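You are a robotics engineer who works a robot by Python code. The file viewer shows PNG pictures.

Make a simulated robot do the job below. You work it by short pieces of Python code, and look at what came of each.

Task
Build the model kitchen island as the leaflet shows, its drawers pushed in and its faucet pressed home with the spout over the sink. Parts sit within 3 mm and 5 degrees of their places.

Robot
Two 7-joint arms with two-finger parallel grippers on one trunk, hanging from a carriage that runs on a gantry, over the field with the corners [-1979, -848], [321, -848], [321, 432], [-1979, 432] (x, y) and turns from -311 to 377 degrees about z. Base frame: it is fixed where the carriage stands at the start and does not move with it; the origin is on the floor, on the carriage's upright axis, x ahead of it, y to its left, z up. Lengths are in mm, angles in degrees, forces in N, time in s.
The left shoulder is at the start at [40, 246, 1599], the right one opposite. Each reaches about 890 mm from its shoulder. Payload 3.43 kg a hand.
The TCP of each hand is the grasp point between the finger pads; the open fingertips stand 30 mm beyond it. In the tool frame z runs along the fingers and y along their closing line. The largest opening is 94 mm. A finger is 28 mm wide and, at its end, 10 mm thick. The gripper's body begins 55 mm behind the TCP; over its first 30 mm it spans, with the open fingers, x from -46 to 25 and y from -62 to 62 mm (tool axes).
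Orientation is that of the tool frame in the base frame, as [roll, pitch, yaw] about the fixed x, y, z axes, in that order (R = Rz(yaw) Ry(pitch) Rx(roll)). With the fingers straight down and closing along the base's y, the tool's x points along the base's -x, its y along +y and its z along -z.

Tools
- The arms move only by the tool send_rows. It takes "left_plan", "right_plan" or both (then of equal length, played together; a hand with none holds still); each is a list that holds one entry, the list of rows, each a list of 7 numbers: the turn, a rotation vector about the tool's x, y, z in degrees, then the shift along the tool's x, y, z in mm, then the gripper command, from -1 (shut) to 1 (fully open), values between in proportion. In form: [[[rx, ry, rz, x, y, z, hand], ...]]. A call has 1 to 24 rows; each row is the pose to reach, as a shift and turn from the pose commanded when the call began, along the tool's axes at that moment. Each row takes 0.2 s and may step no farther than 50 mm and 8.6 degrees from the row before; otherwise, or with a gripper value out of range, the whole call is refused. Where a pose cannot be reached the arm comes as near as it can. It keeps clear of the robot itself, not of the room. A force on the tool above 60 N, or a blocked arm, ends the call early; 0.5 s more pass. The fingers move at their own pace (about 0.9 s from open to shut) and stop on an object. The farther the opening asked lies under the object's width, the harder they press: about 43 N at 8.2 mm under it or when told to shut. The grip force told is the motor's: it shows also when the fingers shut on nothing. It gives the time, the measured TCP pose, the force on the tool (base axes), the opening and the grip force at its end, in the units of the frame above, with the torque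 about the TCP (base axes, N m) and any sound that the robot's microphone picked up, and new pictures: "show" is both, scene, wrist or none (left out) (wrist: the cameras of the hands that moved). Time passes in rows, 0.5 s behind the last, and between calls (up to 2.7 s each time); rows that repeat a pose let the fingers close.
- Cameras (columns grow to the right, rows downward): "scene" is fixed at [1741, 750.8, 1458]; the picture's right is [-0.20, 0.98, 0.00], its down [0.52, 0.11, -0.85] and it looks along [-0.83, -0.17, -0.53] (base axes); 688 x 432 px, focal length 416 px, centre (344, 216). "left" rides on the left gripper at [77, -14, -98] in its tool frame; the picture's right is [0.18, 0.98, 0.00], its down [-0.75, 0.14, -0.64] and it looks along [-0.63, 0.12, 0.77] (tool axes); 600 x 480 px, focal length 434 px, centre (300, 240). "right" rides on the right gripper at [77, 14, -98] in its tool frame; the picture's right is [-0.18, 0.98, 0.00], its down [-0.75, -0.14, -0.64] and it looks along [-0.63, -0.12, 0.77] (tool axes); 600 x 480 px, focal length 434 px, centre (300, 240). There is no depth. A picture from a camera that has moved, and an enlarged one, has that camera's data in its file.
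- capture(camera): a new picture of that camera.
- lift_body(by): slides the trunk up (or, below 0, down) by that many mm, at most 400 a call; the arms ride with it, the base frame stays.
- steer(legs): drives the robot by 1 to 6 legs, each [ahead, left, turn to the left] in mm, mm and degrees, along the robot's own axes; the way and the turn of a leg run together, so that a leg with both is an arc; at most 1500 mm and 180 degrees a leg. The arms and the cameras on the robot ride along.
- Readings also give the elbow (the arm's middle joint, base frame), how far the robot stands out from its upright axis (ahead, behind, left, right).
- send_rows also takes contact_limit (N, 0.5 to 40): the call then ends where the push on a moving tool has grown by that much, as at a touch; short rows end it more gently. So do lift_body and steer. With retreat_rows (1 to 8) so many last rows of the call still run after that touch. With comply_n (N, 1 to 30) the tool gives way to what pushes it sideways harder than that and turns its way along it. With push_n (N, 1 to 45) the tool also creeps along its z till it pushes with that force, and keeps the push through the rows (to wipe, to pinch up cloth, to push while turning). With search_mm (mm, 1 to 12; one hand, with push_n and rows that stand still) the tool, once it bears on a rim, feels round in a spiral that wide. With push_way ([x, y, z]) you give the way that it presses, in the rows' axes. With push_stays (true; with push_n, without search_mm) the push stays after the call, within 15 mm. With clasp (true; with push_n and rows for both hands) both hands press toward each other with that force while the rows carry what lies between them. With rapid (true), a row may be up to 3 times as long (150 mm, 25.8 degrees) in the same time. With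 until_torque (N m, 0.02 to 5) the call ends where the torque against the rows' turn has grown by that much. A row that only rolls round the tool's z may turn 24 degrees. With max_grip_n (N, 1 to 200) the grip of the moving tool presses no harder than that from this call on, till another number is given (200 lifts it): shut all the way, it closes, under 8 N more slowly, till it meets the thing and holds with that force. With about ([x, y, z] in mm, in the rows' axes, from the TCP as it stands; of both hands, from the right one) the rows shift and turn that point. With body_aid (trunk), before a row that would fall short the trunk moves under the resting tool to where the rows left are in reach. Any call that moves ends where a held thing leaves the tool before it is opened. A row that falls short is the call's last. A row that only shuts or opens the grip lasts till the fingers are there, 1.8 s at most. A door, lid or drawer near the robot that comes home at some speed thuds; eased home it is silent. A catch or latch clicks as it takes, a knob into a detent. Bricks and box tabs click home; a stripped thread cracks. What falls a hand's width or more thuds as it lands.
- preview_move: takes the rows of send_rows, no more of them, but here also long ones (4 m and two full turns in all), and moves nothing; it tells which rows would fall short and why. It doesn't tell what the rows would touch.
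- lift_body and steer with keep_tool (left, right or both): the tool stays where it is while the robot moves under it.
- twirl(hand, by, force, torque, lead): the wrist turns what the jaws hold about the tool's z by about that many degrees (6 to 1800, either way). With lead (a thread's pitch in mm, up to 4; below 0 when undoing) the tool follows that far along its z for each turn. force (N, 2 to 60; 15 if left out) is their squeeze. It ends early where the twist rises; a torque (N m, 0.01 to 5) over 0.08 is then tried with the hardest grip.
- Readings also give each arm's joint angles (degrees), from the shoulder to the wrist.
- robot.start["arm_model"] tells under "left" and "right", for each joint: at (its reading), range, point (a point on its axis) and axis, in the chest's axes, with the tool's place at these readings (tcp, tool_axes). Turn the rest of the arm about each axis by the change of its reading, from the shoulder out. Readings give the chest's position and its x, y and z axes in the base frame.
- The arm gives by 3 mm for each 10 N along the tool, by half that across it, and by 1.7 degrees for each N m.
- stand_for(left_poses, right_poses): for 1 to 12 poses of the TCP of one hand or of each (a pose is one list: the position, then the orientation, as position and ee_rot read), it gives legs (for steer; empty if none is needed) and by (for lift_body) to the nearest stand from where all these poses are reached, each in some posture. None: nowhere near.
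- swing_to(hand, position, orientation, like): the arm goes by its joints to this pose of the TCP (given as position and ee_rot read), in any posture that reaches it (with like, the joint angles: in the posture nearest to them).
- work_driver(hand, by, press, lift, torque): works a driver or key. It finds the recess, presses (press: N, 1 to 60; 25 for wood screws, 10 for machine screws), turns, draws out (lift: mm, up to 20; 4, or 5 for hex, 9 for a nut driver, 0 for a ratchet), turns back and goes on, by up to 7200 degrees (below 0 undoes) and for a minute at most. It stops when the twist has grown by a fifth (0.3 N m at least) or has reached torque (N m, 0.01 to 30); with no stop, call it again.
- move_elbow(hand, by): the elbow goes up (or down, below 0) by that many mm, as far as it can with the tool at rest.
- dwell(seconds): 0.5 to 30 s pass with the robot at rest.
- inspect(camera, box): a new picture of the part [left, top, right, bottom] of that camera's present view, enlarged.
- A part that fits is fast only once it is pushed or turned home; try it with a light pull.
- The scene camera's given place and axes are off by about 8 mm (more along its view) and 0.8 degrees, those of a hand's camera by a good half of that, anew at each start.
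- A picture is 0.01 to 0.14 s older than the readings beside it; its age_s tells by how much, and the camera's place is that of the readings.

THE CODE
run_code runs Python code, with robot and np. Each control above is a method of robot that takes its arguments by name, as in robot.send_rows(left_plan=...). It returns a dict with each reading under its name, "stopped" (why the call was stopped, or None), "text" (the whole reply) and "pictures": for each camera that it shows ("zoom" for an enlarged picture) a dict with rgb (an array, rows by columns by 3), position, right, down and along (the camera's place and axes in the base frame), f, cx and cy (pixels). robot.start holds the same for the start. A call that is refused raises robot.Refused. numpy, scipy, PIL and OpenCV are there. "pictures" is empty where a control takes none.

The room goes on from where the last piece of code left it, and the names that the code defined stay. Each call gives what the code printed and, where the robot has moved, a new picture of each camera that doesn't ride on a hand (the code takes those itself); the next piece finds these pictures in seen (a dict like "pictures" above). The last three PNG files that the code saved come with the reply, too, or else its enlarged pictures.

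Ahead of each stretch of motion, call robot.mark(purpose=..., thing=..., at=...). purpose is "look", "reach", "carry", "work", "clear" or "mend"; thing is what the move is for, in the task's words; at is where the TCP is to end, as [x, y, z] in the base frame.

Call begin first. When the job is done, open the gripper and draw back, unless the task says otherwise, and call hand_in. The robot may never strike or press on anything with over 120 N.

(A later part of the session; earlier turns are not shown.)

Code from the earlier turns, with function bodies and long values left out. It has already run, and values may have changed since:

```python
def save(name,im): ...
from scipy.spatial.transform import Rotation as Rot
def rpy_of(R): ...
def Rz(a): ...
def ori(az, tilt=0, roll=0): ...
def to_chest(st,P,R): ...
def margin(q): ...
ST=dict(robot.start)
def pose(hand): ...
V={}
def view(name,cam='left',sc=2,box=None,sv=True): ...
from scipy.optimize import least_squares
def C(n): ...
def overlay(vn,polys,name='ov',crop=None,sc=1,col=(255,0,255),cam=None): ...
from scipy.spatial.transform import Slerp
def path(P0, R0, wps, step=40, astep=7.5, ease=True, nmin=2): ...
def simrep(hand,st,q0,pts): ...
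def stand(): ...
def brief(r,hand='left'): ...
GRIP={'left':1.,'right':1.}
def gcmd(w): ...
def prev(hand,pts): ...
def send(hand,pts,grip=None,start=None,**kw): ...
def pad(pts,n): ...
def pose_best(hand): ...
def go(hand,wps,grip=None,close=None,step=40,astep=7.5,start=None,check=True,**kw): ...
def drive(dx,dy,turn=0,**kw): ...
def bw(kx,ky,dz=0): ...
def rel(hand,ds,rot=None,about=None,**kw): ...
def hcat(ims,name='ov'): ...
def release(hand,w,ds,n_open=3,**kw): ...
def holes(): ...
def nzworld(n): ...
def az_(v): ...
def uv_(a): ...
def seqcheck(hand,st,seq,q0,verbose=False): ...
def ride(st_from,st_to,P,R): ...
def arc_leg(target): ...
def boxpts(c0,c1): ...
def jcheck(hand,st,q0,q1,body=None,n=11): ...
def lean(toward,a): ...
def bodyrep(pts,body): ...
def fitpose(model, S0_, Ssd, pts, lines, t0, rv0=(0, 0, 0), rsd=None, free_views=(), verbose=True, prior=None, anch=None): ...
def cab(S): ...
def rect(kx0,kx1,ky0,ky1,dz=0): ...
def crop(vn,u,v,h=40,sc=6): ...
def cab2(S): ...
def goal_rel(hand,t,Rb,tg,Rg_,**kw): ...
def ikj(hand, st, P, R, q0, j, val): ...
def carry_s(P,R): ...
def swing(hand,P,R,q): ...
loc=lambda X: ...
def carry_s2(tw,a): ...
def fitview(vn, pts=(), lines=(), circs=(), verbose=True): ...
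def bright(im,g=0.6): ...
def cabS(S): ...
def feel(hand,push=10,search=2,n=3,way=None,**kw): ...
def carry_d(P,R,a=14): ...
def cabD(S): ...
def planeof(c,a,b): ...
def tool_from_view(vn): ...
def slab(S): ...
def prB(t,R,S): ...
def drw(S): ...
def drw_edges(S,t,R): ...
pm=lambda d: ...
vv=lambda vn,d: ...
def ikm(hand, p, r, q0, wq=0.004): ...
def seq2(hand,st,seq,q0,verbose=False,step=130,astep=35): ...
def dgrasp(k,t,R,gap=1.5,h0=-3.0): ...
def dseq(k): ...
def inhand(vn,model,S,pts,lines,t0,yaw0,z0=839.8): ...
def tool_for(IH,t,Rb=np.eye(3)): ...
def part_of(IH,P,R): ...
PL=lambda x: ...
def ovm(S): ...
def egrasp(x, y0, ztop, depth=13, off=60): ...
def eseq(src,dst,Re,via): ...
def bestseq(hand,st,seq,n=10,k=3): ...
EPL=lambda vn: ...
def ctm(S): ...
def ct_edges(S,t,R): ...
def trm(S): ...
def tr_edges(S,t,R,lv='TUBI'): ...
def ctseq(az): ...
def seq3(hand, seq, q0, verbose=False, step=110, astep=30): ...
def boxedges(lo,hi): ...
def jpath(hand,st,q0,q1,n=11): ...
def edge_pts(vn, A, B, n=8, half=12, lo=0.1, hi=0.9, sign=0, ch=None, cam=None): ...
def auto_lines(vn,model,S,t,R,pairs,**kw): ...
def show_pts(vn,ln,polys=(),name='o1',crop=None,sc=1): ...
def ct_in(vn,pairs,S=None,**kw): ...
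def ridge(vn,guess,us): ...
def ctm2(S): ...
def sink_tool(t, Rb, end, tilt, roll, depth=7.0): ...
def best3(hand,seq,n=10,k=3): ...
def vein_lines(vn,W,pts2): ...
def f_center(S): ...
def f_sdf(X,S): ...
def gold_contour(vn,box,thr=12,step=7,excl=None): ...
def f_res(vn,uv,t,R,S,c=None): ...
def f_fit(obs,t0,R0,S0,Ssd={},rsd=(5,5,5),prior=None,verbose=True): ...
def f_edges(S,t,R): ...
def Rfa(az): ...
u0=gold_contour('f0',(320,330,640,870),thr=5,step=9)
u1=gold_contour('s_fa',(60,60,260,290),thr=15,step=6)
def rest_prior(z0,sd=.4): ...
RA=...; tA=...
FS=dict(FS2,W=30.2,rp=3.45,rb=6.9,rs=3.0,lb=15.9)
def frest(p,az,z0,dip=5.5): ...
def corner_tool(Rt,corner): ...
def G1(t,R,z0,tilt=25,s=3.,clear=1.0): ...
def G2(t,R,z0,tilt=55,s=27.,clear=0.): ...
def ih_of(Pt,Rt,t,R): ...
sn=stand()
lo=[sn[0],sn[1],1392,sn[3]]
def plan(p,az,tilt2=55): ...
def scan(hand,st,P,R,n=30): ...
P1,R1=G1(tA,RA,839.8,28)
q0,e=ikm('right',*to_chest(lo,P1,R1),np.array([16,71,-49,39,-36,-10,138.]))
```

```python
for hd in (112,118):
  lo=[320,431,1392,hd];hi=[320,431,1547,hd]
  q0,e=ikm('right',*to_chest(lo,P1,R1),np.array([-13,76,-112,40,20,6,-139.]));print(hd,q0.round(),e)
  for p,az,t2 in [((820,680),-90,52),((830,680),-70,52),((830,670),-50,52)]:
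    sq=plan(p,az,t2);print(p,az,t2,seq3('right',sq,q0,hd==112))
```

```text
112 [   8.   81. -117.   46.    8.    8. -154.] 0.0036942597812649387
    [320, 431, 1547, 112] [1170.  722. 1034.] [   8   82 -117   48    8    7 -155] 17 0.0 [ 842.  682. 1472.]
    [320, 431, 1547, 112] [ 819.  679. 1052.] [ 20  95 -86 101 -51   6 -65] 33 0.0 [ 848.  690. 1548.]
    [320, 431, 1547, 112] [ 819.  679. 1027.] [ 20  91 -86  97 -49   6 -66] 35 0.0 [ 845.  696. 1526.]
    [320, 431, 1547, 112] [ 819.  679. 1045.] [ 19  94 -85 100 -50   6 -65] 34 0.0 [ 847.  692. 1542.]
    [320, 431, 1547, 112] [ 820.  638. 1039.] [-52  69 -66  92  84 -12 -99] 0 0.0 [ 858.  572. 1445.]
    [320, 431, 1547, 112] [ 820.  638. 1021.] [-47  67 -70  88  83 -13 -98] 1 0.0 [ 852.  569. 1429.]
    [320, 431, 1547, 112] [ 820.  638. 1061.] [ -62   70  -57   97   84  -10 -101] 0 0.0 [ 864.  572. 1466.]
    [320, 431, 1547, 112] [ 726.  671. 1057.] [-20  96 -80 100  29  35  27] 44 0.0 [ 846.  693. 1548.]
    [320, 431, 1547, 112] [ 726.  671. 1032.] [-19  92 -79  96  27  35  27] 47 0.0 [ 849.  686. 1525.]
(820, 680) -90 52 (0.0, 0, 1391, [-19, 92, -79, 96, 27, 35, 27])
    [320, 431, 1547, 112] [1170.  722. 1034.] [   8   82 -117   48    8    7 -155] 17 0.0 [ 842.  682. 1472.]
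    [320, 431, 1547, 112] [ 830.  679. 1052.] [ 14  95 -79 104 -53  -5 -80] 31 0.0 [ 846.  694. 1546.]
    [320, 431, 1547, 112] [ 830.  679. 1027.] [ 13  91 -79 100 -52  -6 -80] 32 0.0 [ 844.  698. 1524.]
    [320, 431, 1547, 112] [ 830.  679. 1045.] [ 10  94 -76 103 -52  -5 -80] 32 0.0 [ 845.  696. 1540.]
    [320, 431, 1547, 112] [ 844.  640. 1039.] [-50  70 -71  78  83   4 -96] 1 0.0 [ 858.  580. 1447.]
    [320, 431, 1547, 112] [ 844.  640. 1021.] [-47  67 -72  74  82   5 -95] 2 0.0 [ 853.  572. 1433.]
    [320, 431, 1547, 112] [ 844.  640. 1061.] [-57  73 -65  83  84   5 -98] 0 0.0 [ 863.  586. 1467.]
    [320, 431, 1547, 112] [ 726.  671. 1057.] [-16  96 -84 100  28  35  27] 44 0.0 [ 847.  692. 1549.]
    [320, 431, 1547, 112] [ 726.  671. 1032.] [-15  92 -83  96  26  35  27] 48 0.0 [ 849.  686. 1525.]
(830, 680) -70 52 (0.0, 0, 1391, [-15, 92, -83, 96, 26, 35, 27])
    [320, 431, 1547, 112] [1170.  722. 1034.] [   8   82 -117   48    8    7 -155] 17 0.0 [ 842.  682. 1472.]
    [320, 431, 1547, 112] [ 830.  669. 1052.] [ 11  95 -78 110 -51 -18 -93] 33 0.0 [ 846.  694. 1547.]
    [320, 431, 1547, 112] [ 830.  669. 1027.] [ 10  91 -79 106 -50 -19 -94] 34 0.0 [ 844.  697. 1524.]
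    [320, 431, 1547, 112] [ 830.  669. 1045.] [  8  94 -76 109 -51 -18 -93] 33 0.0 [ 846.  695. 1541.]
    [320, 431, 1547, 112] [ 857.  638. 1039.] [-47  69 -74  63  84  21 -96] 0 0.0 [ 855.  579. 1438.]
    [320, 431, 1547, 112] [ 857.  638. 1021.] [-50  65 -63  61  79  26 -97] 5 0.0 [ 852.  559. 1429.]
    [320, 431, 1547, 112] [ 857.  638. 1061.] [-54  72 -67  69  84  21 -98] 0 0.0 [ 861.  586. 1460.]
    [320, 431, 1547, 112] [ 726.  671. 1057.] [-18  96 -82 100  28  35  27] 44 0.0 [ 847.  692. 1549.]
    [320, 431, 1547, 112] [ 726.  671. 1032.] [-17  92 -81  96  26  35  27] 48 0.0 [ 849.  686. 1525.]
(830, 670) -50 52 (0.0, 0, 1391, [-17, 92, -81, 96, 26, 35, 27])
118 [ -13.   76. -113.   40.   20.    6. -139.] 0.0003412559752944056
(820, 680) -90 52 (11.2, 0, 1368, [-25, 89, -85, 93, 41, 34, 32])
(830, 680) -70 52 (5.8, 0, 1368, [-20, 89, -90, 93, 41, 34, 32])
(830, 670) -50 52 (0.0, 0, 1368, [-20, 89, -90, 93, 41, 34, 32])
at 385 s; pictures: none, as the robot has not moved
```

```python
for hd in (115,):
  lo=[320,431,1392,hd];hi=[320,431,1547,hd]
  q0,e=ikm('right',*to_chest(lo,P1,R1),np.array([-5,78,-114,42,15,6,-145.]));print(hd,q0.round(),e)
  for p,az,t2 in [((845,660),-125,52),((845,645),-150,52),((845,620),-175,52)]:
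    sq=plan(p,az,t2)
    # split the long carry turn so it goes clockwise
    mid=(hi,(sq[1][1]+sq[2][1])/2,Rz((az-8)/2)@sq[1][2]);sq=sq[:2]+[mid]+sq[2:]
    print(p,az,t2,seq3('right',sq,q0,True))
```

```text
115 [  -3.   79. -115.   44.   14.    7. -146.] 0.0019139095313522628
    [320, 431, 1547, 115] [1170.  722. 1034.] [  -2   80 -115   45   14    7 -147] 25 0.0 [ 831.  695. 1461.]
    [320, 431, 1547, 115] [1007.  691. 1043.] [  18   93 -100   75  -36   11 -107] 47 0.0 [ 835.  714. 1533.]
    [320, 431, 1547, 115] [ 844.  659. 1052.] [  26  100 -107   94  -27   27  -38] 40 0.0 [ 842.  695. 1570.]
    [320, 431, 1547, 115] [ 844.  659. 1027.] [  25   96 -109   91  -24   27  -37] 38 0.0 [ 839.  705. 1547.]
    [320, 431, 1547, 115] [ 844.  659. 1045.] [  25   99 -108   93  -26   27  -38] 39 0.0 [ 841.  698. 1563.]
    [320, 431, 1547, 115] [ 821.  625. 1039.] [-64  57 -44 103  84 -34 -99] 0 0.0 [ 845.  528. 1437.]
    [320, 431, 1547, 115] [ 821.  625. 1021.] [-58  56 -50  99  84 -36 -96] 0 0.0 [ 840.  535. 1421.]
    [320, 431, 1547, 115] [ 821.  625. 1061.] [-66  61 -44 107  84 -36 -97] 0 13.1 [ 852.  548. 1452.]
    [320, 431, 1547, 115] [ 726.  671. 1057.] [-28  94 -78  99  37  34  30] 38 0.0 [ 833.  718. 1540.]
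    [320, 431, 1547, 115] [ 726.  671. 1032.] [-27  90 -77  95  34  35  30] 39 0.0 [ 836.  708. 1519.]
(845, 660) -125 52 (13.1, 0, 1380, [-27, 90, -77, 95, 34, 35, 30])
    [320, 431, 1547, 115] [1170.  722. 1034.] [  -2   80 -115   45   14    7 -147] 25 0.0 [ 831.  695. 1461.]
    [320, 431, 1547, 115] [1007.  684. 1043.] [  16   92 -100   71  -37   20  -97] 47 0.0 [ 834.  715. 1525.]
    [320, 431, 1547, 115] [ 844.  645. 1052.] [  24  101 -117   93   -4   34  -12] 30 0.0 [ 844.  689. 1574.]
    [320, 431, 1547, 115] [ 844.  645. 1027.] [  16   96 -113   89    2   33   -8] 34 0.0 [ 840.  703. 1548.]
    [320, 431, 1547, 115] [ 844.  645. 1045.] [  16   99 -111   92    0   34   -9] 36 0.0 [ 841.  699. 1566.]
    [320, 431, 1547, 115] [ 808.  624. 1039.] [  24   65 -147  110   84  -87  -51] 0 20.6 [ 782.  734. 1393.]
    [320, 431, 1547, 115] [ 808.  624. 1021.] [  23   61 -147  106   84  -89  -49] 0 13.7 [ 769.  733. 1373.]
    [320, 431, 1547, 115] [ 808.  624. 1061.] [  25   70 -147  115   84  -83  -54] 0 27.8 [ 797.  733. 1419.]
    [320, 431, 1547, 115] [ 726.  671. 1057.] [   5   95 -108  100   32   35   28] 39 0.0 [ 839.  706. 1545.]
    [320, 431, 1547, 115] [ 726.  671. 1032.] [   4   90 -108   95   34   35   29] 39 0.0 [ 837.  708. 1519.]
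(845, 645) -150 52 (27.8, 0, 1373, [4, 90, -108, 95, 34, 35, 29])
    [320, 431, 1547, 115] [1170.  722. 1034.] [  -2   80 -115   45   14    7 -147] 25 0.0 [ 831.  695. 1461.]
    [320, 431, 1547, 115] [1007.  672. 1043.] [  16   91 -103   67  -34   29  -86] 44 0.0 [ 833.  715. 1519.]
    [320, 431, 1547, 115] [ 844.  621. 1052.] [   2   96 -116   92   33   31   22] 31 0.0 [ 840.  702. 1553.]
    [320, 431, 1547, 115] [ 844.  621. 1027.] [  -2   91 -112   87   35   30   25] 35 0.0 [ 839.  703. 1526.]
    [320, 431, 1547, 115] [ 844.  621. 1045.] [  -3   94 -112   91   34   30   23] 35 0.0 [ 839.  704. 1544.]
    [320, 431, 1547, 115] [ 803.  616. 1039.] [  45   55 -141  112  -84  -56  117] 0 5.0 [ 713.  803. 1382.]
    [320, 431, 1547, 115] [ 803.  616. 1021.] [  42   52 -139  108  -84  -55  117] 0 0.0 [ 703.  798. 1365.]
    [320, 431, 1547, 115] [ 803.  616. 1061.] [  51   55 -147  117  -84  -54  120] 0 7.5 [ 710.  814. 1396.]
    [320, 431, 1547, 115] [ 726.  671. 1057.] [  10   95 -112  100   31   35   27] 35 0.0 [ 839.  704. 1546.]
    [320, 431, 1547, 115] [ 726.  671. 1032.] [   8   90 -112   95   34   35   29] 35 0.0 [ 837.  707. 1519.]
(845, 620) -175 52 (7.5, 0, 1365, [8, 90, -112, 95, 34, 35, 29])
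at 385 s; pictures: none, as the robot has not moved
```

```python
for hd in (115,):
  lo=[320,431,1392,hd];hi=[320,431,1547,hd]
  q0,e=ikm('right',*to_chest(lo,P1,R1),np.array([-5,78,-114,42,15,6,-145.]));print(hd,q0.round(),e)
  for p,az,t2 in [((770,655),-40,50),((760,645),-25,50),((760,635),-8,50)]:
    sq=plan(p,az,t2)
    print(p,az,t2,seq3('right',sq,q0,True))
```

```text
115 [  -3.   79. -115.   44.   14.    7. -146.] 0.0019139095313522628
    [320, 431, 1547, 115] [1170.  722. 1034.] [  -2   80 -115   45   14    7 -147] 25 0.0 [ 831.  695. 1461.]
    [320, 431, 1547, 115] [ 770.  654. 1052.] [  8  92 -79 120 -53 -31 -89] 24 0.0 [ 831.  723. 1530.]
    [320, 431, 1547, 115] [ 770.  654. 1027.] [  8  88 -80 115 -52 -31 -91] 29 0.0 [ 828.  724. 1508.]
    [320, 431, 1547, 115] [ 770.  654. 1045.] [  8  91 -79 118 -53 -31 -90] 26 0.0 [ 830.  723. 1524.]
    [320, 431, 1547, 115] [ 802.  629. 1040.] [ -43   72  -83   75   82   21 -110] 2 0.0 [ 847.  625. 1447.]
    [320, 431, 1547, 115] [ 802.  629. 1022.] [ -46   69  -75   72   78   24 -110] 6 0.0 [ 846.  609. 1438.]
    [320, 431, 1547, 115] [ 802.  629. 1062.] [ -43   76  -84   79   84   20 -111] 0 0.0 [ 849.  637. 1462.]
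    [320, 431, 1547, 115] [ 727.  671. 1056.] [-18  93 -88  97  37  37  31] 47 0.0 [ 835.  713. 1535.]
    [320, 431, 1547, 115] [ 727.  671. 1031.] [-18  89 -87  93  36  37  31] 48 0.0 [ 837.  706. 1512.]
(770, 655) -40 50 (0.0, 0, 1380, [-18, 89, -87, 93, 36, 37, 31])
    [320, 431, 1547, 115] [1170.  722. 1034.] [  -2   80 -115   45   14    7 -147] 25 0.0 [ 831.  695. 1461.]
    [320, 431, 1547, 115] [ 761.  644. 1052.] [  0  90 -73 124 -52 -42 -99] 20 0.0 [ 830.  723. 1519.]
    [320, 431, 1547, 115] [ 761.  644. 1027.] [   0   87  -74  119  -51  -43 -101] 25 0.0 [ 828.  721. 1497.]
    [320, 431, 1547, 115] [ 761.  644. 1045.] [  0  89 -74 122 -52 -43 -99] 22 0.0 [ 829.  722. 1513.]
    [320, 431, 1547, 115] [ 797.  628. 1040.] [ -41   75  -81   73   76   32 -117] 8 0.0 [ 847.  639. 1455.]
    [320, 431, 1547, 115] [ 797.  628. 1022.] [ -44   72  -75   70   72   35 -117] 12 0.0 [ 846.  625. 1444.]
    [320, 431, 1547, 115] [ 797.  628. 1062.] [ -41   78  -85   77   78   31 -118] 6 0.0 [ 848.  652. 1470.]
    [320, 431, 1547, 115] [ 727.  671. 1056.] [-20  93 -86  97  37  37  31] 46 0.0 [ 835.  713. 1535.]
    [320, 431, 1547, 115] [ 727.  671. 1031.] [-20  89 -85  93  36  37  31] 46 0.0 [ 837.  706. 1512.]
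(760, 645) -25 50 (0.0, 6, 1380, [-20, 89, -85, 93, 36, 37, 31])
    [320, 431, 1547, 115] [1170.  722. 1034.] [  -2   80 -115   45   14    7 -147] 25 0.0 [ 831.  695. 1461.]
    [320, 431, 1547, 115] [ 761.  634. 1052.] [ -16   90  -64  127  -41  -55 -118] 17 0.0 [ 831.  720. 1518.]
    [320, 431, 1547, 115] [ 761.  634. 1027.] [ -16   86  -64  122  -40  -55 -121] 22 0.0 [ 831.  713. 1496.]
    [320, 431, 1547, 115] [ 761.  634. 1045.] [ -16   89  -64  125  -41  -55 -119] 19 0.0 [ 831.  718. 1512.]
    [320, 431, 1547, 115] [ 801.  629. 1040.] [ -39   78  -79   72   66   45 -128] 18 0.0 [ 845.  658. 1467.]
    [320, 431, 1547, 115] [ 801.  629. 1022.] [ -39   75  -76   69   63   47 -128] 21 0.0 [ 845.  646. 1454.]
    [320, 431, 1547, 115] [ 801.  629. 1062.] [ -37   82  -84   76   69   43 -128] 15 0.0 [ 845.  671. 1483.]
    [320, 431, 1547, 115] [ 727.  671. 1056.] [-25  93 -81  97  38  37  31] 41 0.0 [ 835.  714. 1534.]
    [320, 431, 1547, 115] [ 727.  671. 1031.] [-24  89 -80  93  36  37  31] 42 0.0 [ 837.  705. 1512.]
(760, 635) -8 50 (0.0, 15, 1380, [-24, 89, -80, 93, 36, 37, 31])
at 385 s; pictures: none, as the robot has not moved
```

```python
def G2(t,R,z0,tilt=55,s=30.,clear=-0.3):
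    az=np.degrees(np.arctan2(R[1,2],R[0,2]));c=t+R[:,2]*s;c[2]=z0+clear
    return corner_tool(ori(az+180,tilt,180),c)
P1,R1=G1(tA,RA,839.8,26);I1=ih_of(P1,R1,tA,RA)
for hd in (110,114):
  lo=[320,431,1392,hd];hi=[320,431,1547,hd]
  q0,e=ikm('right',*to_chest(lo,P1,R1),np.array([-5,78,-114,42,15,6,-145.]));print(hd,q0.round(),e)
  for p,az,t2 in [((770,645),-8,54),((770,645),2,54),((740,640),-3,54)]:
    sq=plan(p,az,t2)
    print(p,az,t2,seq3('right',sq[:5],q0), end=' | ')
    q2,e=ikm('right',*to_chest(*sq[6]),np.array([-39,75,-76,69,63,47,-128.]));print(q2.round(),round(margin(q2)))
```

```text
110 [  13.   81. -118.   45.    6.   11. -158.] 0.004626796046982986
(770, 645) -8 54 (0.0, 8, 1392, [-9, 90, -65, 124, -44, -51, -124]) | [ -37.   75.  -67.   64.   56.   58. -128.] 28
(770, 645) 2 54 (0.0, 5, 1392, [-3, 92, -75, 125, -32, -56, -141]) | [ -23.   78.  -80.   64.   49.   62. -136.] 35
(740, 640) -3 54 (0.0, 8, 1392, [-14, 86, -58, 126, -50, -58, -124]) | [ -25.   80.  -80.   73.   49.   55. -138.] 34
114 [  -1.   79. -116.   42.   15.   10. -147.] 0.002259451574258371
(770, 645) -8 54 (0.0, 15, 1379, [-17, 92, -64, 124, -35, -51, -125]) | [ -46.   70.  -61.   60.   62.   58. -124.] 20
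(770, 645) 2 54 (0.0, 13, 1379, [-31, 93, -55, 125, -23, -55, -140]) | [ -38.   74.  -68.   60.   55.   63. -133.] 28
(740, 640) -3 54 (0.0, 14, 1379, [-20, 88, -58, 127, -40, -57, -125]) | [ -36.   76.  -73.   69.   57.   54. -133.] 27
at 385 s; pictures: none, as the robot has not moved
```

```python
robot.mark(purpose='reach',thing='faucet',at=[float(x) for x in P1])
leg=arc_leg([320,431,113.5]);print(leg)
r=brief(robot.steer(legs=[leg]),'right');print(ST['left_position'])
P,R=pose_best('right')
Ph=P1+[0,0,34+155]
pts=path(P,R,[((P+Ph)/2+[0,0,15],Slerp([0,1],Rot.from_matrix([R,R1]))(.5).as_matrix()),(Ph,R1)],step=44,astep=7.6);print(len(pts))
prev('right',pts);prev('right',pts+[(Ph-[0,0,34],R1)])
print(seq3('right',[(stand(),P,R),(stand(),Ph,R1),(stand(),Ph-[0,0,34],R1)],ST['right_joint angles'],True))
```

```text
[2.1139015821718874, -1.6079690531684139, 21.729238750894922]
stop None t 386.6 right [620.3, 848.1, 1062.5] [-179.5, -17.1, 111.8] F [0.0, -0.9, 0.0] T [0.02, -0.03, 0.01] w 26.4 0.1 q [42, 92, -98, 121, -18, -28, -80] el [841.4, 706.9, 1532.3] st [319.2, 428.4, 1547.1, 113.6]
[-382.1, 309.6, 1197.5]
15
  preview: every row is in reach
  preview: every row is in reach
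    [319, 428, 1547, 114] [1171.  723. 1063.] [   1   86 -112   51   12   10 -153] 19 0.0 [ 841.  688. 1496.]
    [319, 428, 1547, 114] [1171.  723. 1029.] [   0   79 -116   41   14   11 -148] 24 0.0 [ 834.  682. 1453.]
(0.0, 19, 1453, [0, 79, -116, 41, 14, 11, -148])
at 387 s; pictures: scene
```

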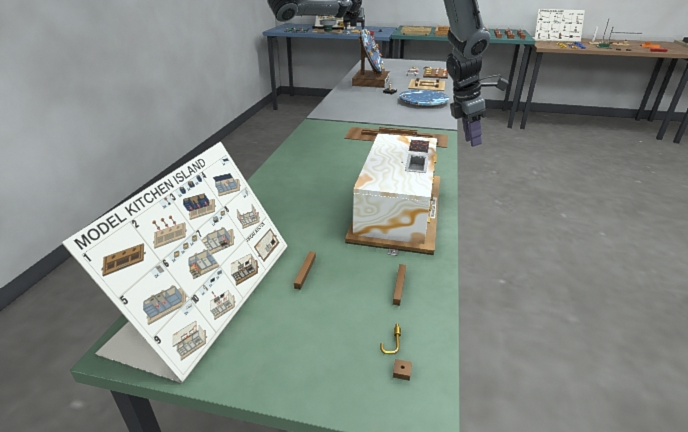

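```python
r=send('right',pts,gcmd(28),start=(P,R))
P,R=pose('right');assert np.linalg.norm(P-Ph)<8
prev('right',path(P,R,[(P-[0,0,34],R)]))
r=brief(robot.lift_body(by=-155),'right')
v=view('g1','right',3)
overlay('g1',f_edges(FS,tA,RA),'o1')
```

```text
stop None t 389.9 right [1172.9, 721.3, 1065.5] [-179.9, 26.1, -172.3] F [1.0, -0.6, 0.1] T [0.0, 0.01, -0.05] w 28.4 0.0 q [12, 86, -125, 51, 13, 9, -152] el [842.0, 693.8, 1495.6] st [319.9, 428.7, 1549.8, 113.6]
  >> ["right joints allow a turn about the tool's z of: [320.0, -20.0]"]
  preview: every row is in reach
stop None t 392.4 right [1170.3, 721.9, 908.9] [180.0, 26.0, -172.4] F [-0.3, 0.0, 0.3] T [-0.01, -0.01, -0.04] w 28.4 0.0 q [13, 86, -126, 51, 13, 9, -151] el [838.2, 692.7, 1343.2] st [319.8, 428.4, 1393.9, 113.6]
at 392 s; pictures: scene, g1.png, o1.png
```

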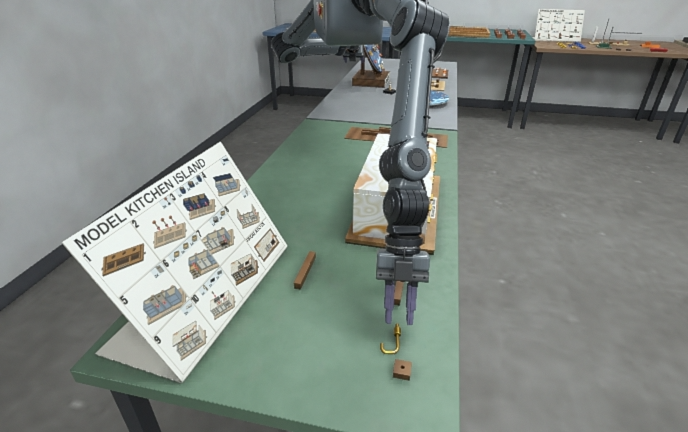

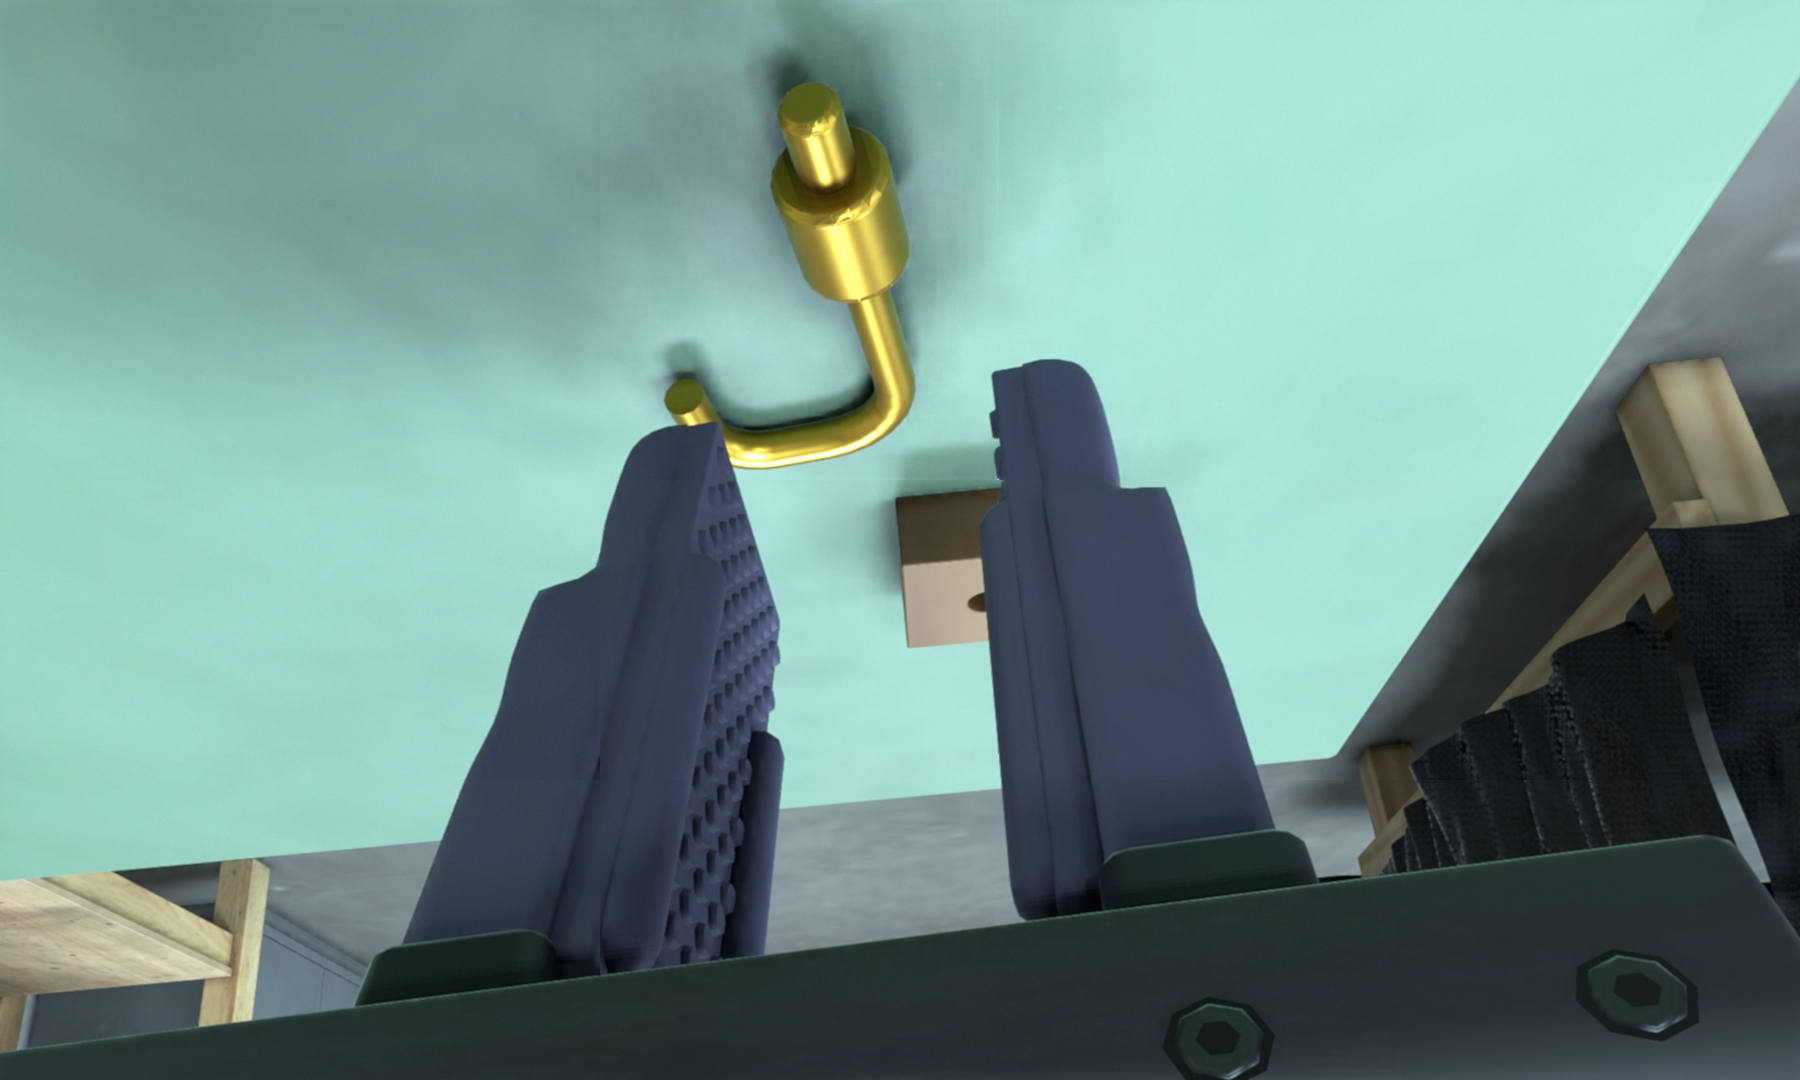

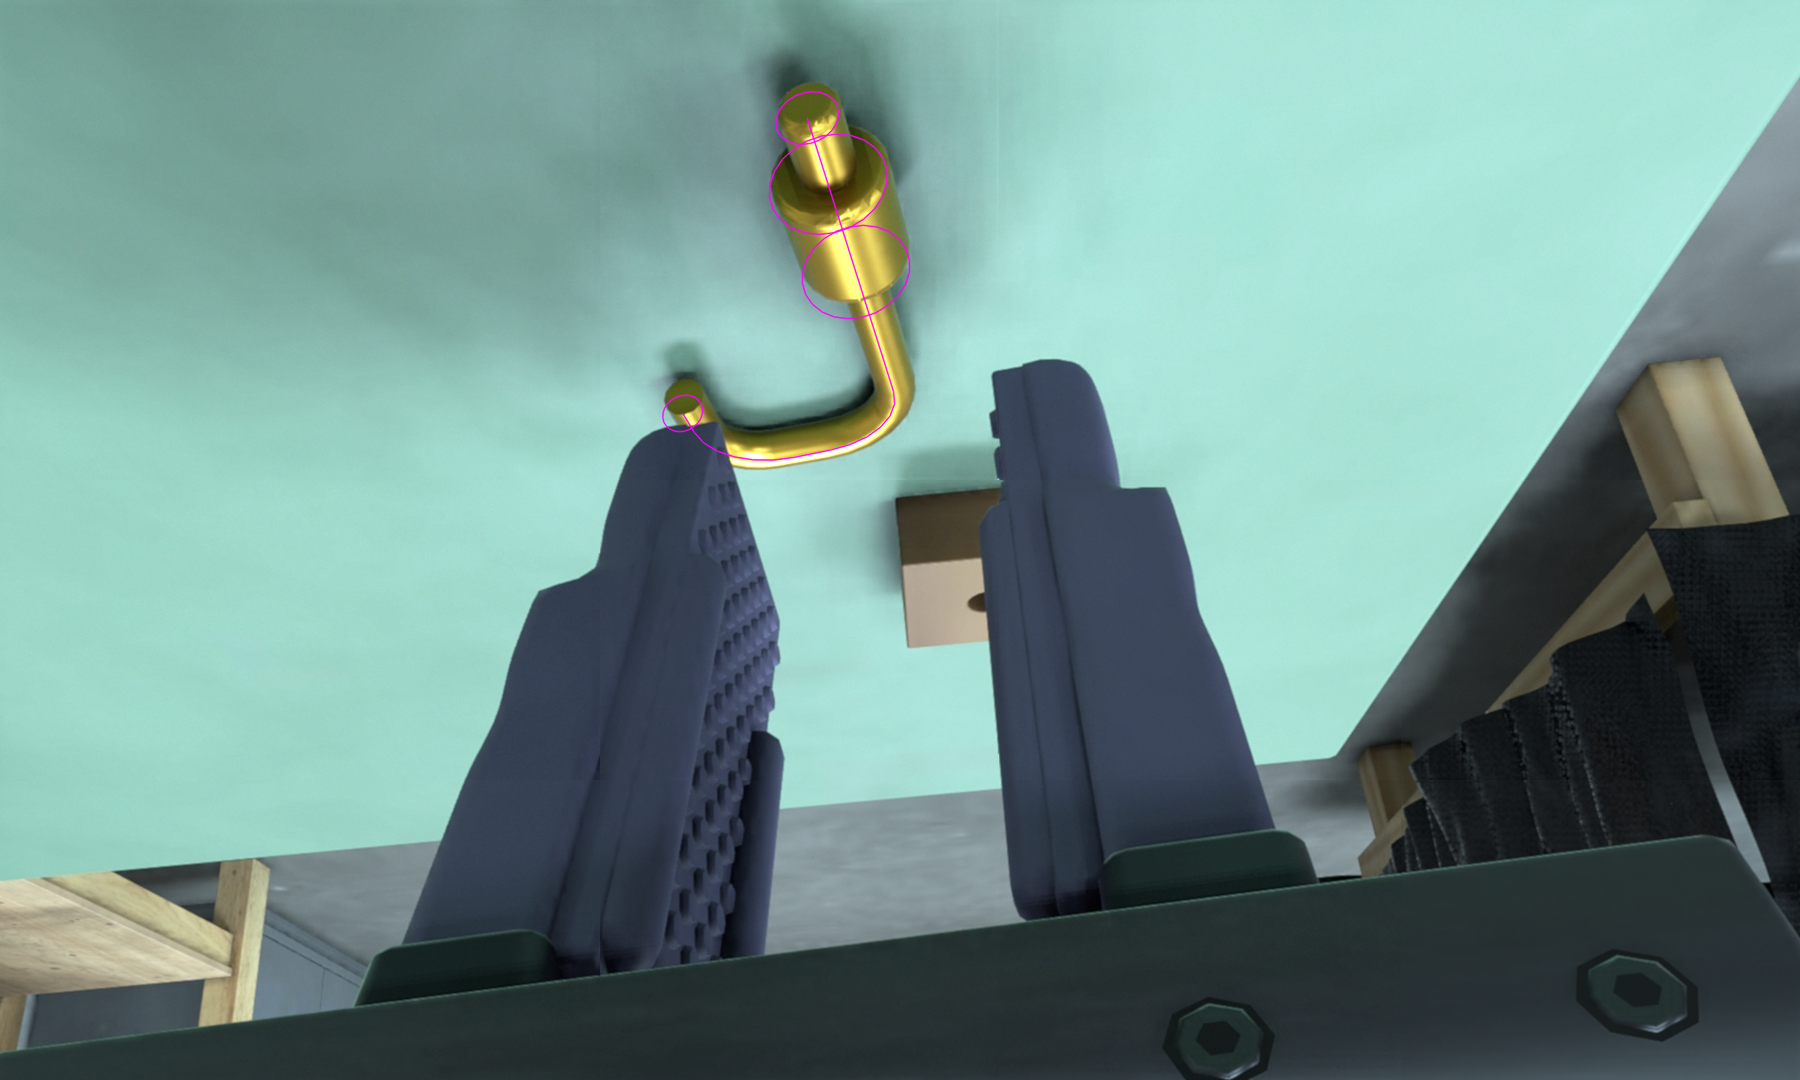

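```python
def f_fit(obs,t0,R0,S0,Ssd={},rsd=(5,5,5),prior=None,verbose=True,free=(),nsd=.7):
    ks=list(Ssd);cams={o[0]:C(o[0]) for o in obs};fv=list(free);nk=len(ks)
    def un(x):
        S=dict(S0);S.update({k:x[6+i] for i,k in enumerate(ks)});return t0+x[:3],Rot.from_rotvec(x[3:6],degrees=True).as_matrix()@R0,S
    def off(x,vn): return x[6+nk+3*fv.index(vn):9+nk+3*fv.index(vn)] if vn in fv else np.zeros(3)
    def res(x):
        t,R,S=un(x);o=[f_res(vn,uv,t+off(x,vn),R,S,cams[vn])/sd for vn,uv,sd in obs]
        return np.r_[np.concatenate(o),[(S[k]-S0[k])/Ssd[k] for k in ks],x[3:6]/np.array(rsd),x[6+nk:]/nsd,prior(t,R,S) if prior else []]
    def jac(x):
        return np.array([(res(x+h)-res(x-h))/.06 for h in np.eye(len(x))*.03]).T
    s=least_squares(res,np.r_[np.zeros(6),[S0[k] for k in ks],np.zeros(3*len(fv))],jac=jac,loss='soft_l1',max_nfev=25);t,R,S=un(s.x)
    global OFF;OFF={vn:off(s.x,vn) for vn,_,_ in obs}
    if verbose:
        sd=np.sqrt(np.diag(np.linalg.pinv(s.jac.T@s.jac)))
        print('t',t.round(2),'+-',sd[:6].round(2),'axis',R[:,2].round(3),'spout',R[:,1].round(3),{k:round(float(S[k]),2) for k in ks},[round(float(np.std(f_res(vn,uv,t+OFF[vn],R,S))),2) for vn,uv,_ in obs],{k:OFF[k].round(2).tolist() for k in fv})
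    return t,R,S
u2=gold_contour('g1',(640,60,940,490),thr=5,step=9,excl=lambda u,w:(u<738 and w>415))
tA2,RA2,FS2=f_fit([('f0',u0,.3),('s_fa',u1,.4),('g1',u2,.2)],tA,RA,FS,dict(rp=.5,lp=2,rb=.5,lb=2,rs=.4,H=3,W=2,rc=3,he=3),prior=rest_prior(839.6,.8),free=('f0','g1'))
show_pts('g1',[('g1',0,0,u,w) for u,w in u2],f_edges(FS2,tA2+OFF['g1'],RA2),'o1',crop=(600,40,1000,500),sc=2);overlay('s_fa',f_edges(FS2,tA2,RA2),'o2',sc=2)
```

```text
t [1167.96  722.43  847.96] +- [0.37 0.07 0.36 0.32 0.14 0.09] axis [ 0.986  0.134 -0.1  ] spout [ 0.135 -0.991  0.005] {'rp': 3.38, 'lp': 10.03, 'rb': 6.79, 'lb': 15.77, 'rs': 2.88, 'H': 56.04, 'W': 30.18, 'rc': 11.77, 'he': 38.07} [0.29, 0.27, 0.18] {'f0': [1.19, -0.54, 0.19], 'g1': [0.03, 0.12, -1.31]}
at 392 s; pictures: o1.png, o2.png
```

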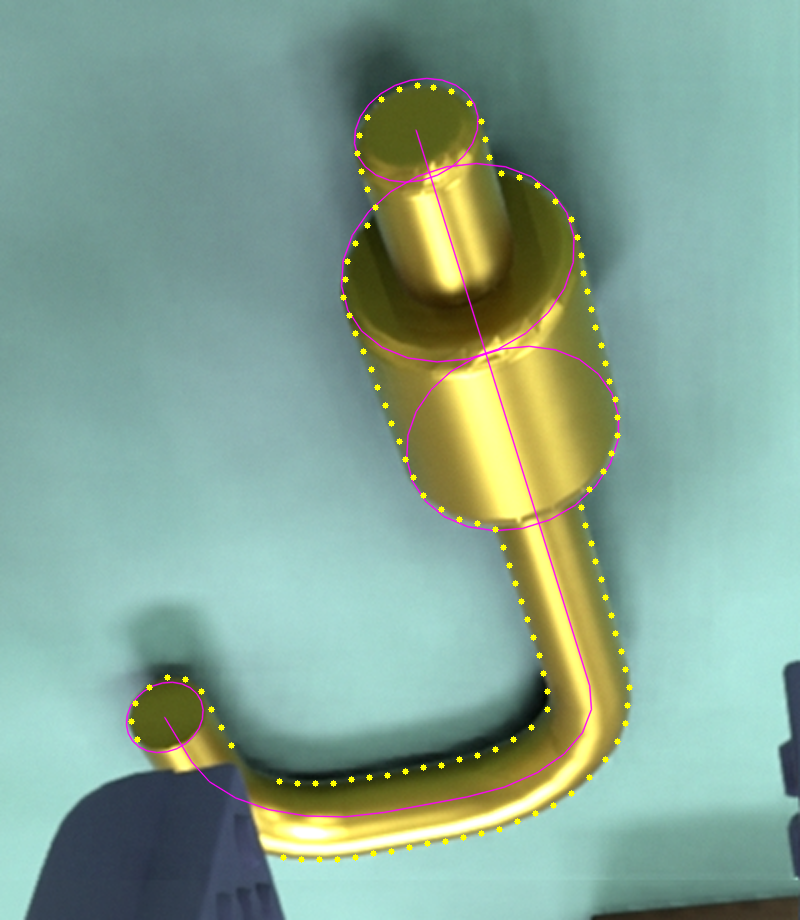

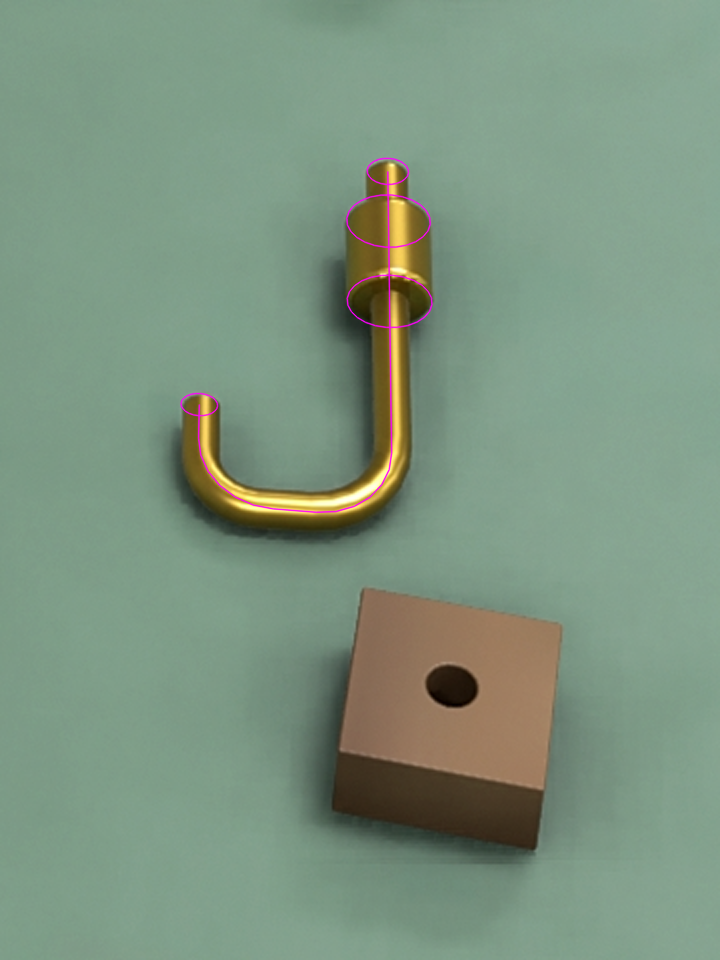

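```python
FS=dict(rp=3.42,lp=10.05,rb=6.85,lb=15.85,rs=2.93,H=56.,W=30.1,rc=11.85,he=38.05);tA,RA=tA2,RA2
tv,Rv=tool_from_view('g1');tg=tA+OFF['g1']
P1,R1=G1(tg,RA,839.2,26,s=3.,clear=1.0);print(P1,tv)
P,R=pose_best('right');Pt=P+(P1-tv);Rt=(R1@Rv.T)@R
pts=path(P,R,[(Pt,Rt)],step=14);prev('right',pts)
r=send('right',pts,GRIP['right'],start=(P,R),contact_limit=5)
v=view('g2','right',3)
overlay('g2',f_edges(FS,tg,RA),'g2',crop=(500,100,1300,700),sc=1)
v=view('s_q','scene',6,[365,300,425,380])
```

```text
[1170.21700624  722.8612117   873.66053506] [1171.4387413   722.8629832   908.88151121]
  preview: every row is in reach
stop None t 394.1 right [1169.4, 720.1, 873.3] [-179.9, 26.0, -172.0] F [-0.1, 0.1, 1.0] T [-0.02, 0.0, -0.02] w 28.4 0.1 q [6, 78, -126, 42, 17, 10, -144] el [831.1, 686.5, 1294.8] st [319.7, 428.3, 1393.9, 113.6]
  >> ["right joints allow a turn about the tool's z of: [360.0, -40.0]"]
at 394 s; pictures: scene, g2.png, s_q.png
```

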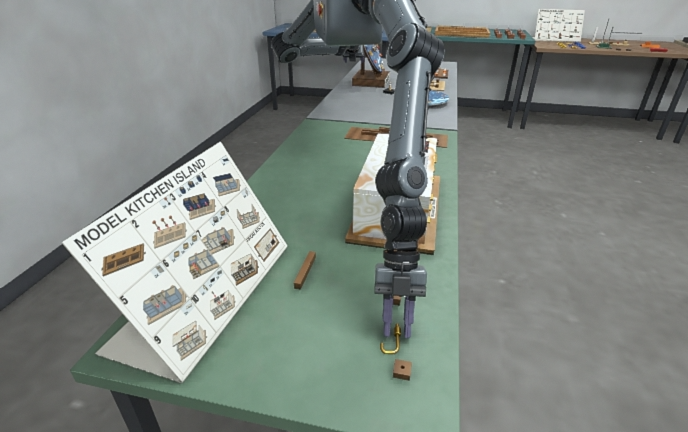

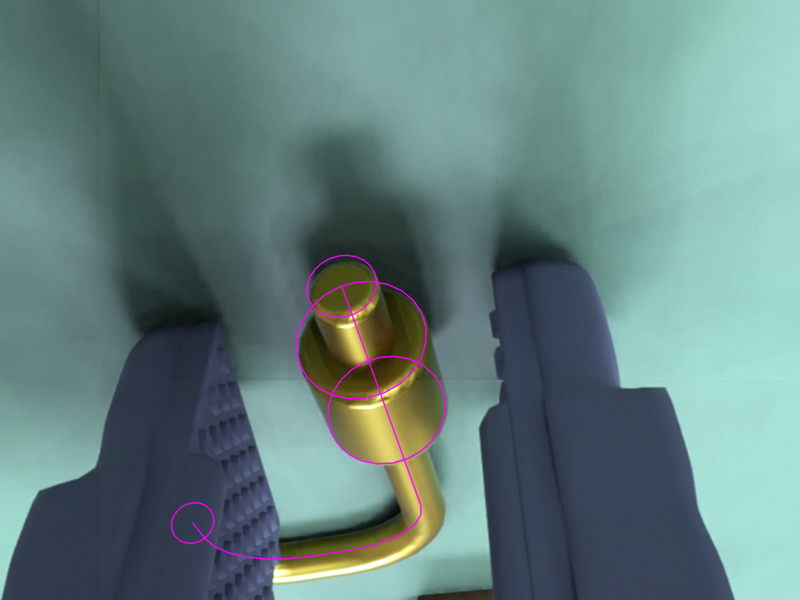

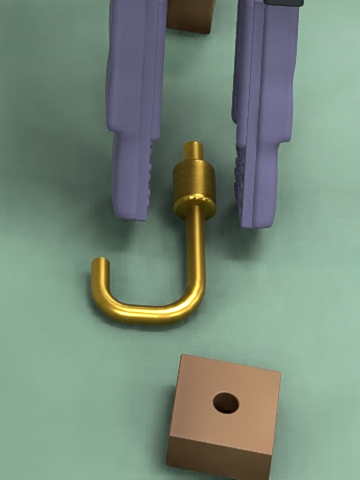

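```python
P,R=pose_best('right')
r=send('right',[(P,R)],-1,start=(P,R))
v=view('g3','right',3,sv=False)
assert 11<ST['right_gripper_width']<15.5
robot.mark(purpose='carry',thing='faucet',at=[780.,645.,1027.])
r=brief(robot.lift_body(by=155),'right')
v=view('g4','right',3,sv=False)
save('o1.png',np.hstack([V['g3']['rgb'][200:800,550:1200],V['g4']['rgb'][200:800,550:1200]]))
v=view('s_r','scene',6,[370,240,430,320])
```

```text
stop None t 394.9 right [1171.5, 720.9, 874.3] [-179.9, 26.0, -172.0] F [-0.7, 0.2, 0.5] T [0.03, 0.01, 0.0] w 12.4 43.0 q [6, 78, -126, 42, 17, 9, -144] el [831.1, 686.5, 1294.8] st [319.8, 428.4, 1393.9, 113.6]
  >> ["right joints allow a turn about the tool's z of: [360.0, -40.0]"]
stop None t 397.5 right [1170.3, 720.2, 1026.7] [-179.9, 26.0, -172.0] F [0.1, -0.9, -0.2] T [0.0, 0.02, -0.02] w 12.4 42.8 q [6, 78, -126, 42, 17, 10, -144] el [833.1, 688.8, 1450.3] st [320.5, 429.4, 1547.1, 113.6]
at 397 s; pictures: scene, o1.png, s_r.png
```

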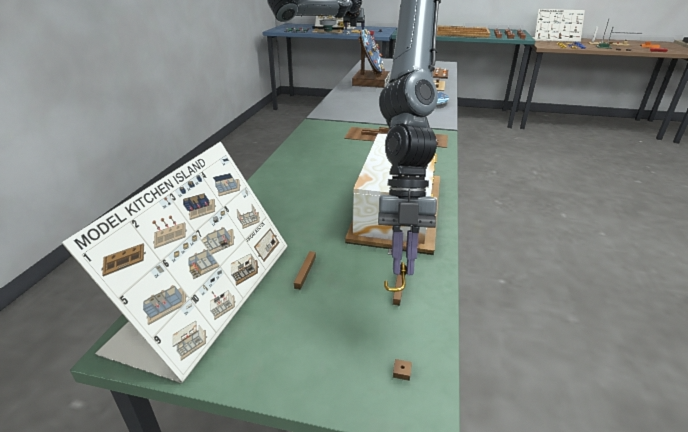

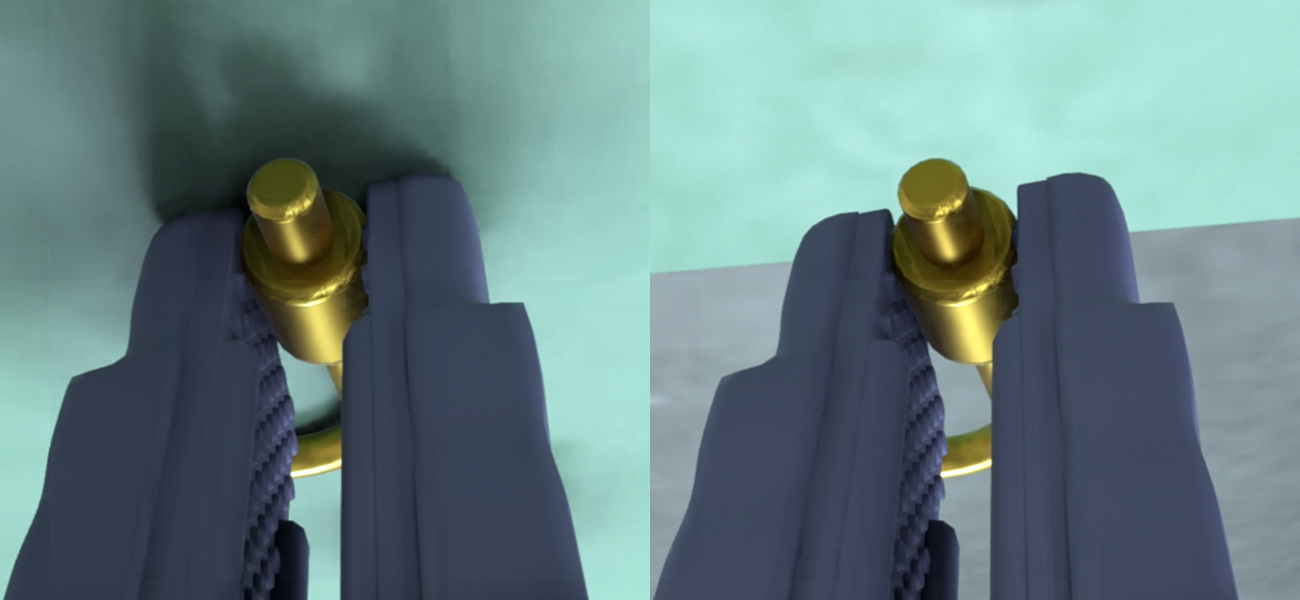

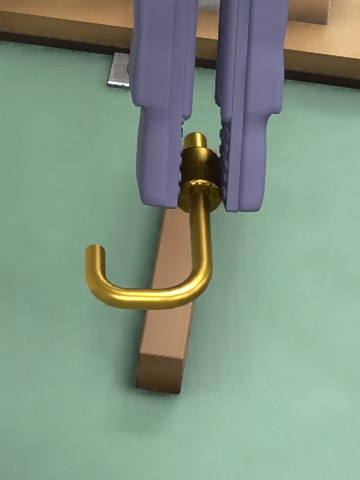

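```python
I1=ih_of(np.array([1170.4,722.4,873.8]),ori(7.9,26,0),tA*[1,1,0]+[0,0,848.1],RA)
tb,Rb=frest((780,645),-8,991.7,5.7);Ps,Rs=tool_for(I1,tb,Rb);print(Ps,rpy_of(Rs))
P,R=pose_best('right');sl=Slerp([0,1],Rot.from_matrix([R,Rs]))
wps=[(np.array([990,685,1062.]),sl(.5).as_matrix()),(Ps+[34,7,30],sl(.95).as_matrix()),(Ps+[0,0,11],Rs)]
pts=path(P,R,wps,step=38);print(len(pts));prev('right',pts)
r=send('right',pts,-1,start=(P,R))
P,R=pose_best('right');d=P[2]-Ps[2]+2.5;print(d)
pts=[(P-[0,0,d*f_],R) for f_ in (.3,.55,.72,.86,1.)]
r=send('right',pts,-1,start=(P,R),contact_limit=2.5)
v=view('g5','right',3)
v=view('s_s','scene',6,[360,130,440,200],sv=False);overlay('s_s',[],'o2',sc=2)
```

```text
[ 782.30456211  644.16698409 1025.70968793] [179.65168498  26.02805993 171.97305531]
12
  preview: every row is in reach
stop None t 400.3 right [782.5, 645.7, 1037.0] [-180.0, 26.3, 172.3] F [-0.2, -0.3, -0.2] T [0.01, 0.01, 0.01] w 12.4 42.9 q [27, 92, -106, 122, -36, -48, -128] el [842.6, 702.3, 1526.2] st [320.5, 429.4, 1546.9, 113.6]
  >> ["right joints allow a turn about the tool's z of: [300.0, -40.0]"]
12.735724381878072
stop None t 401.5 right [781.3, 643.7, 1024.7] [-180.0, 26.3, 172.3] F [-0.2, 0.1, -0.6] T [0.03, 0.01, -0.04] w 12.4 42.9 q [26, 90, -106, 120, -35, -49, -128] el [839.6, 703.3, 1512.8] st [320.4, 429.3, 1546.9, 113.6]
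  >> ["right joints allow a turn about the tool's z of: [300.0, -40.0]"]
at 402 s; pictures: scene, g5.png, o2.png
```

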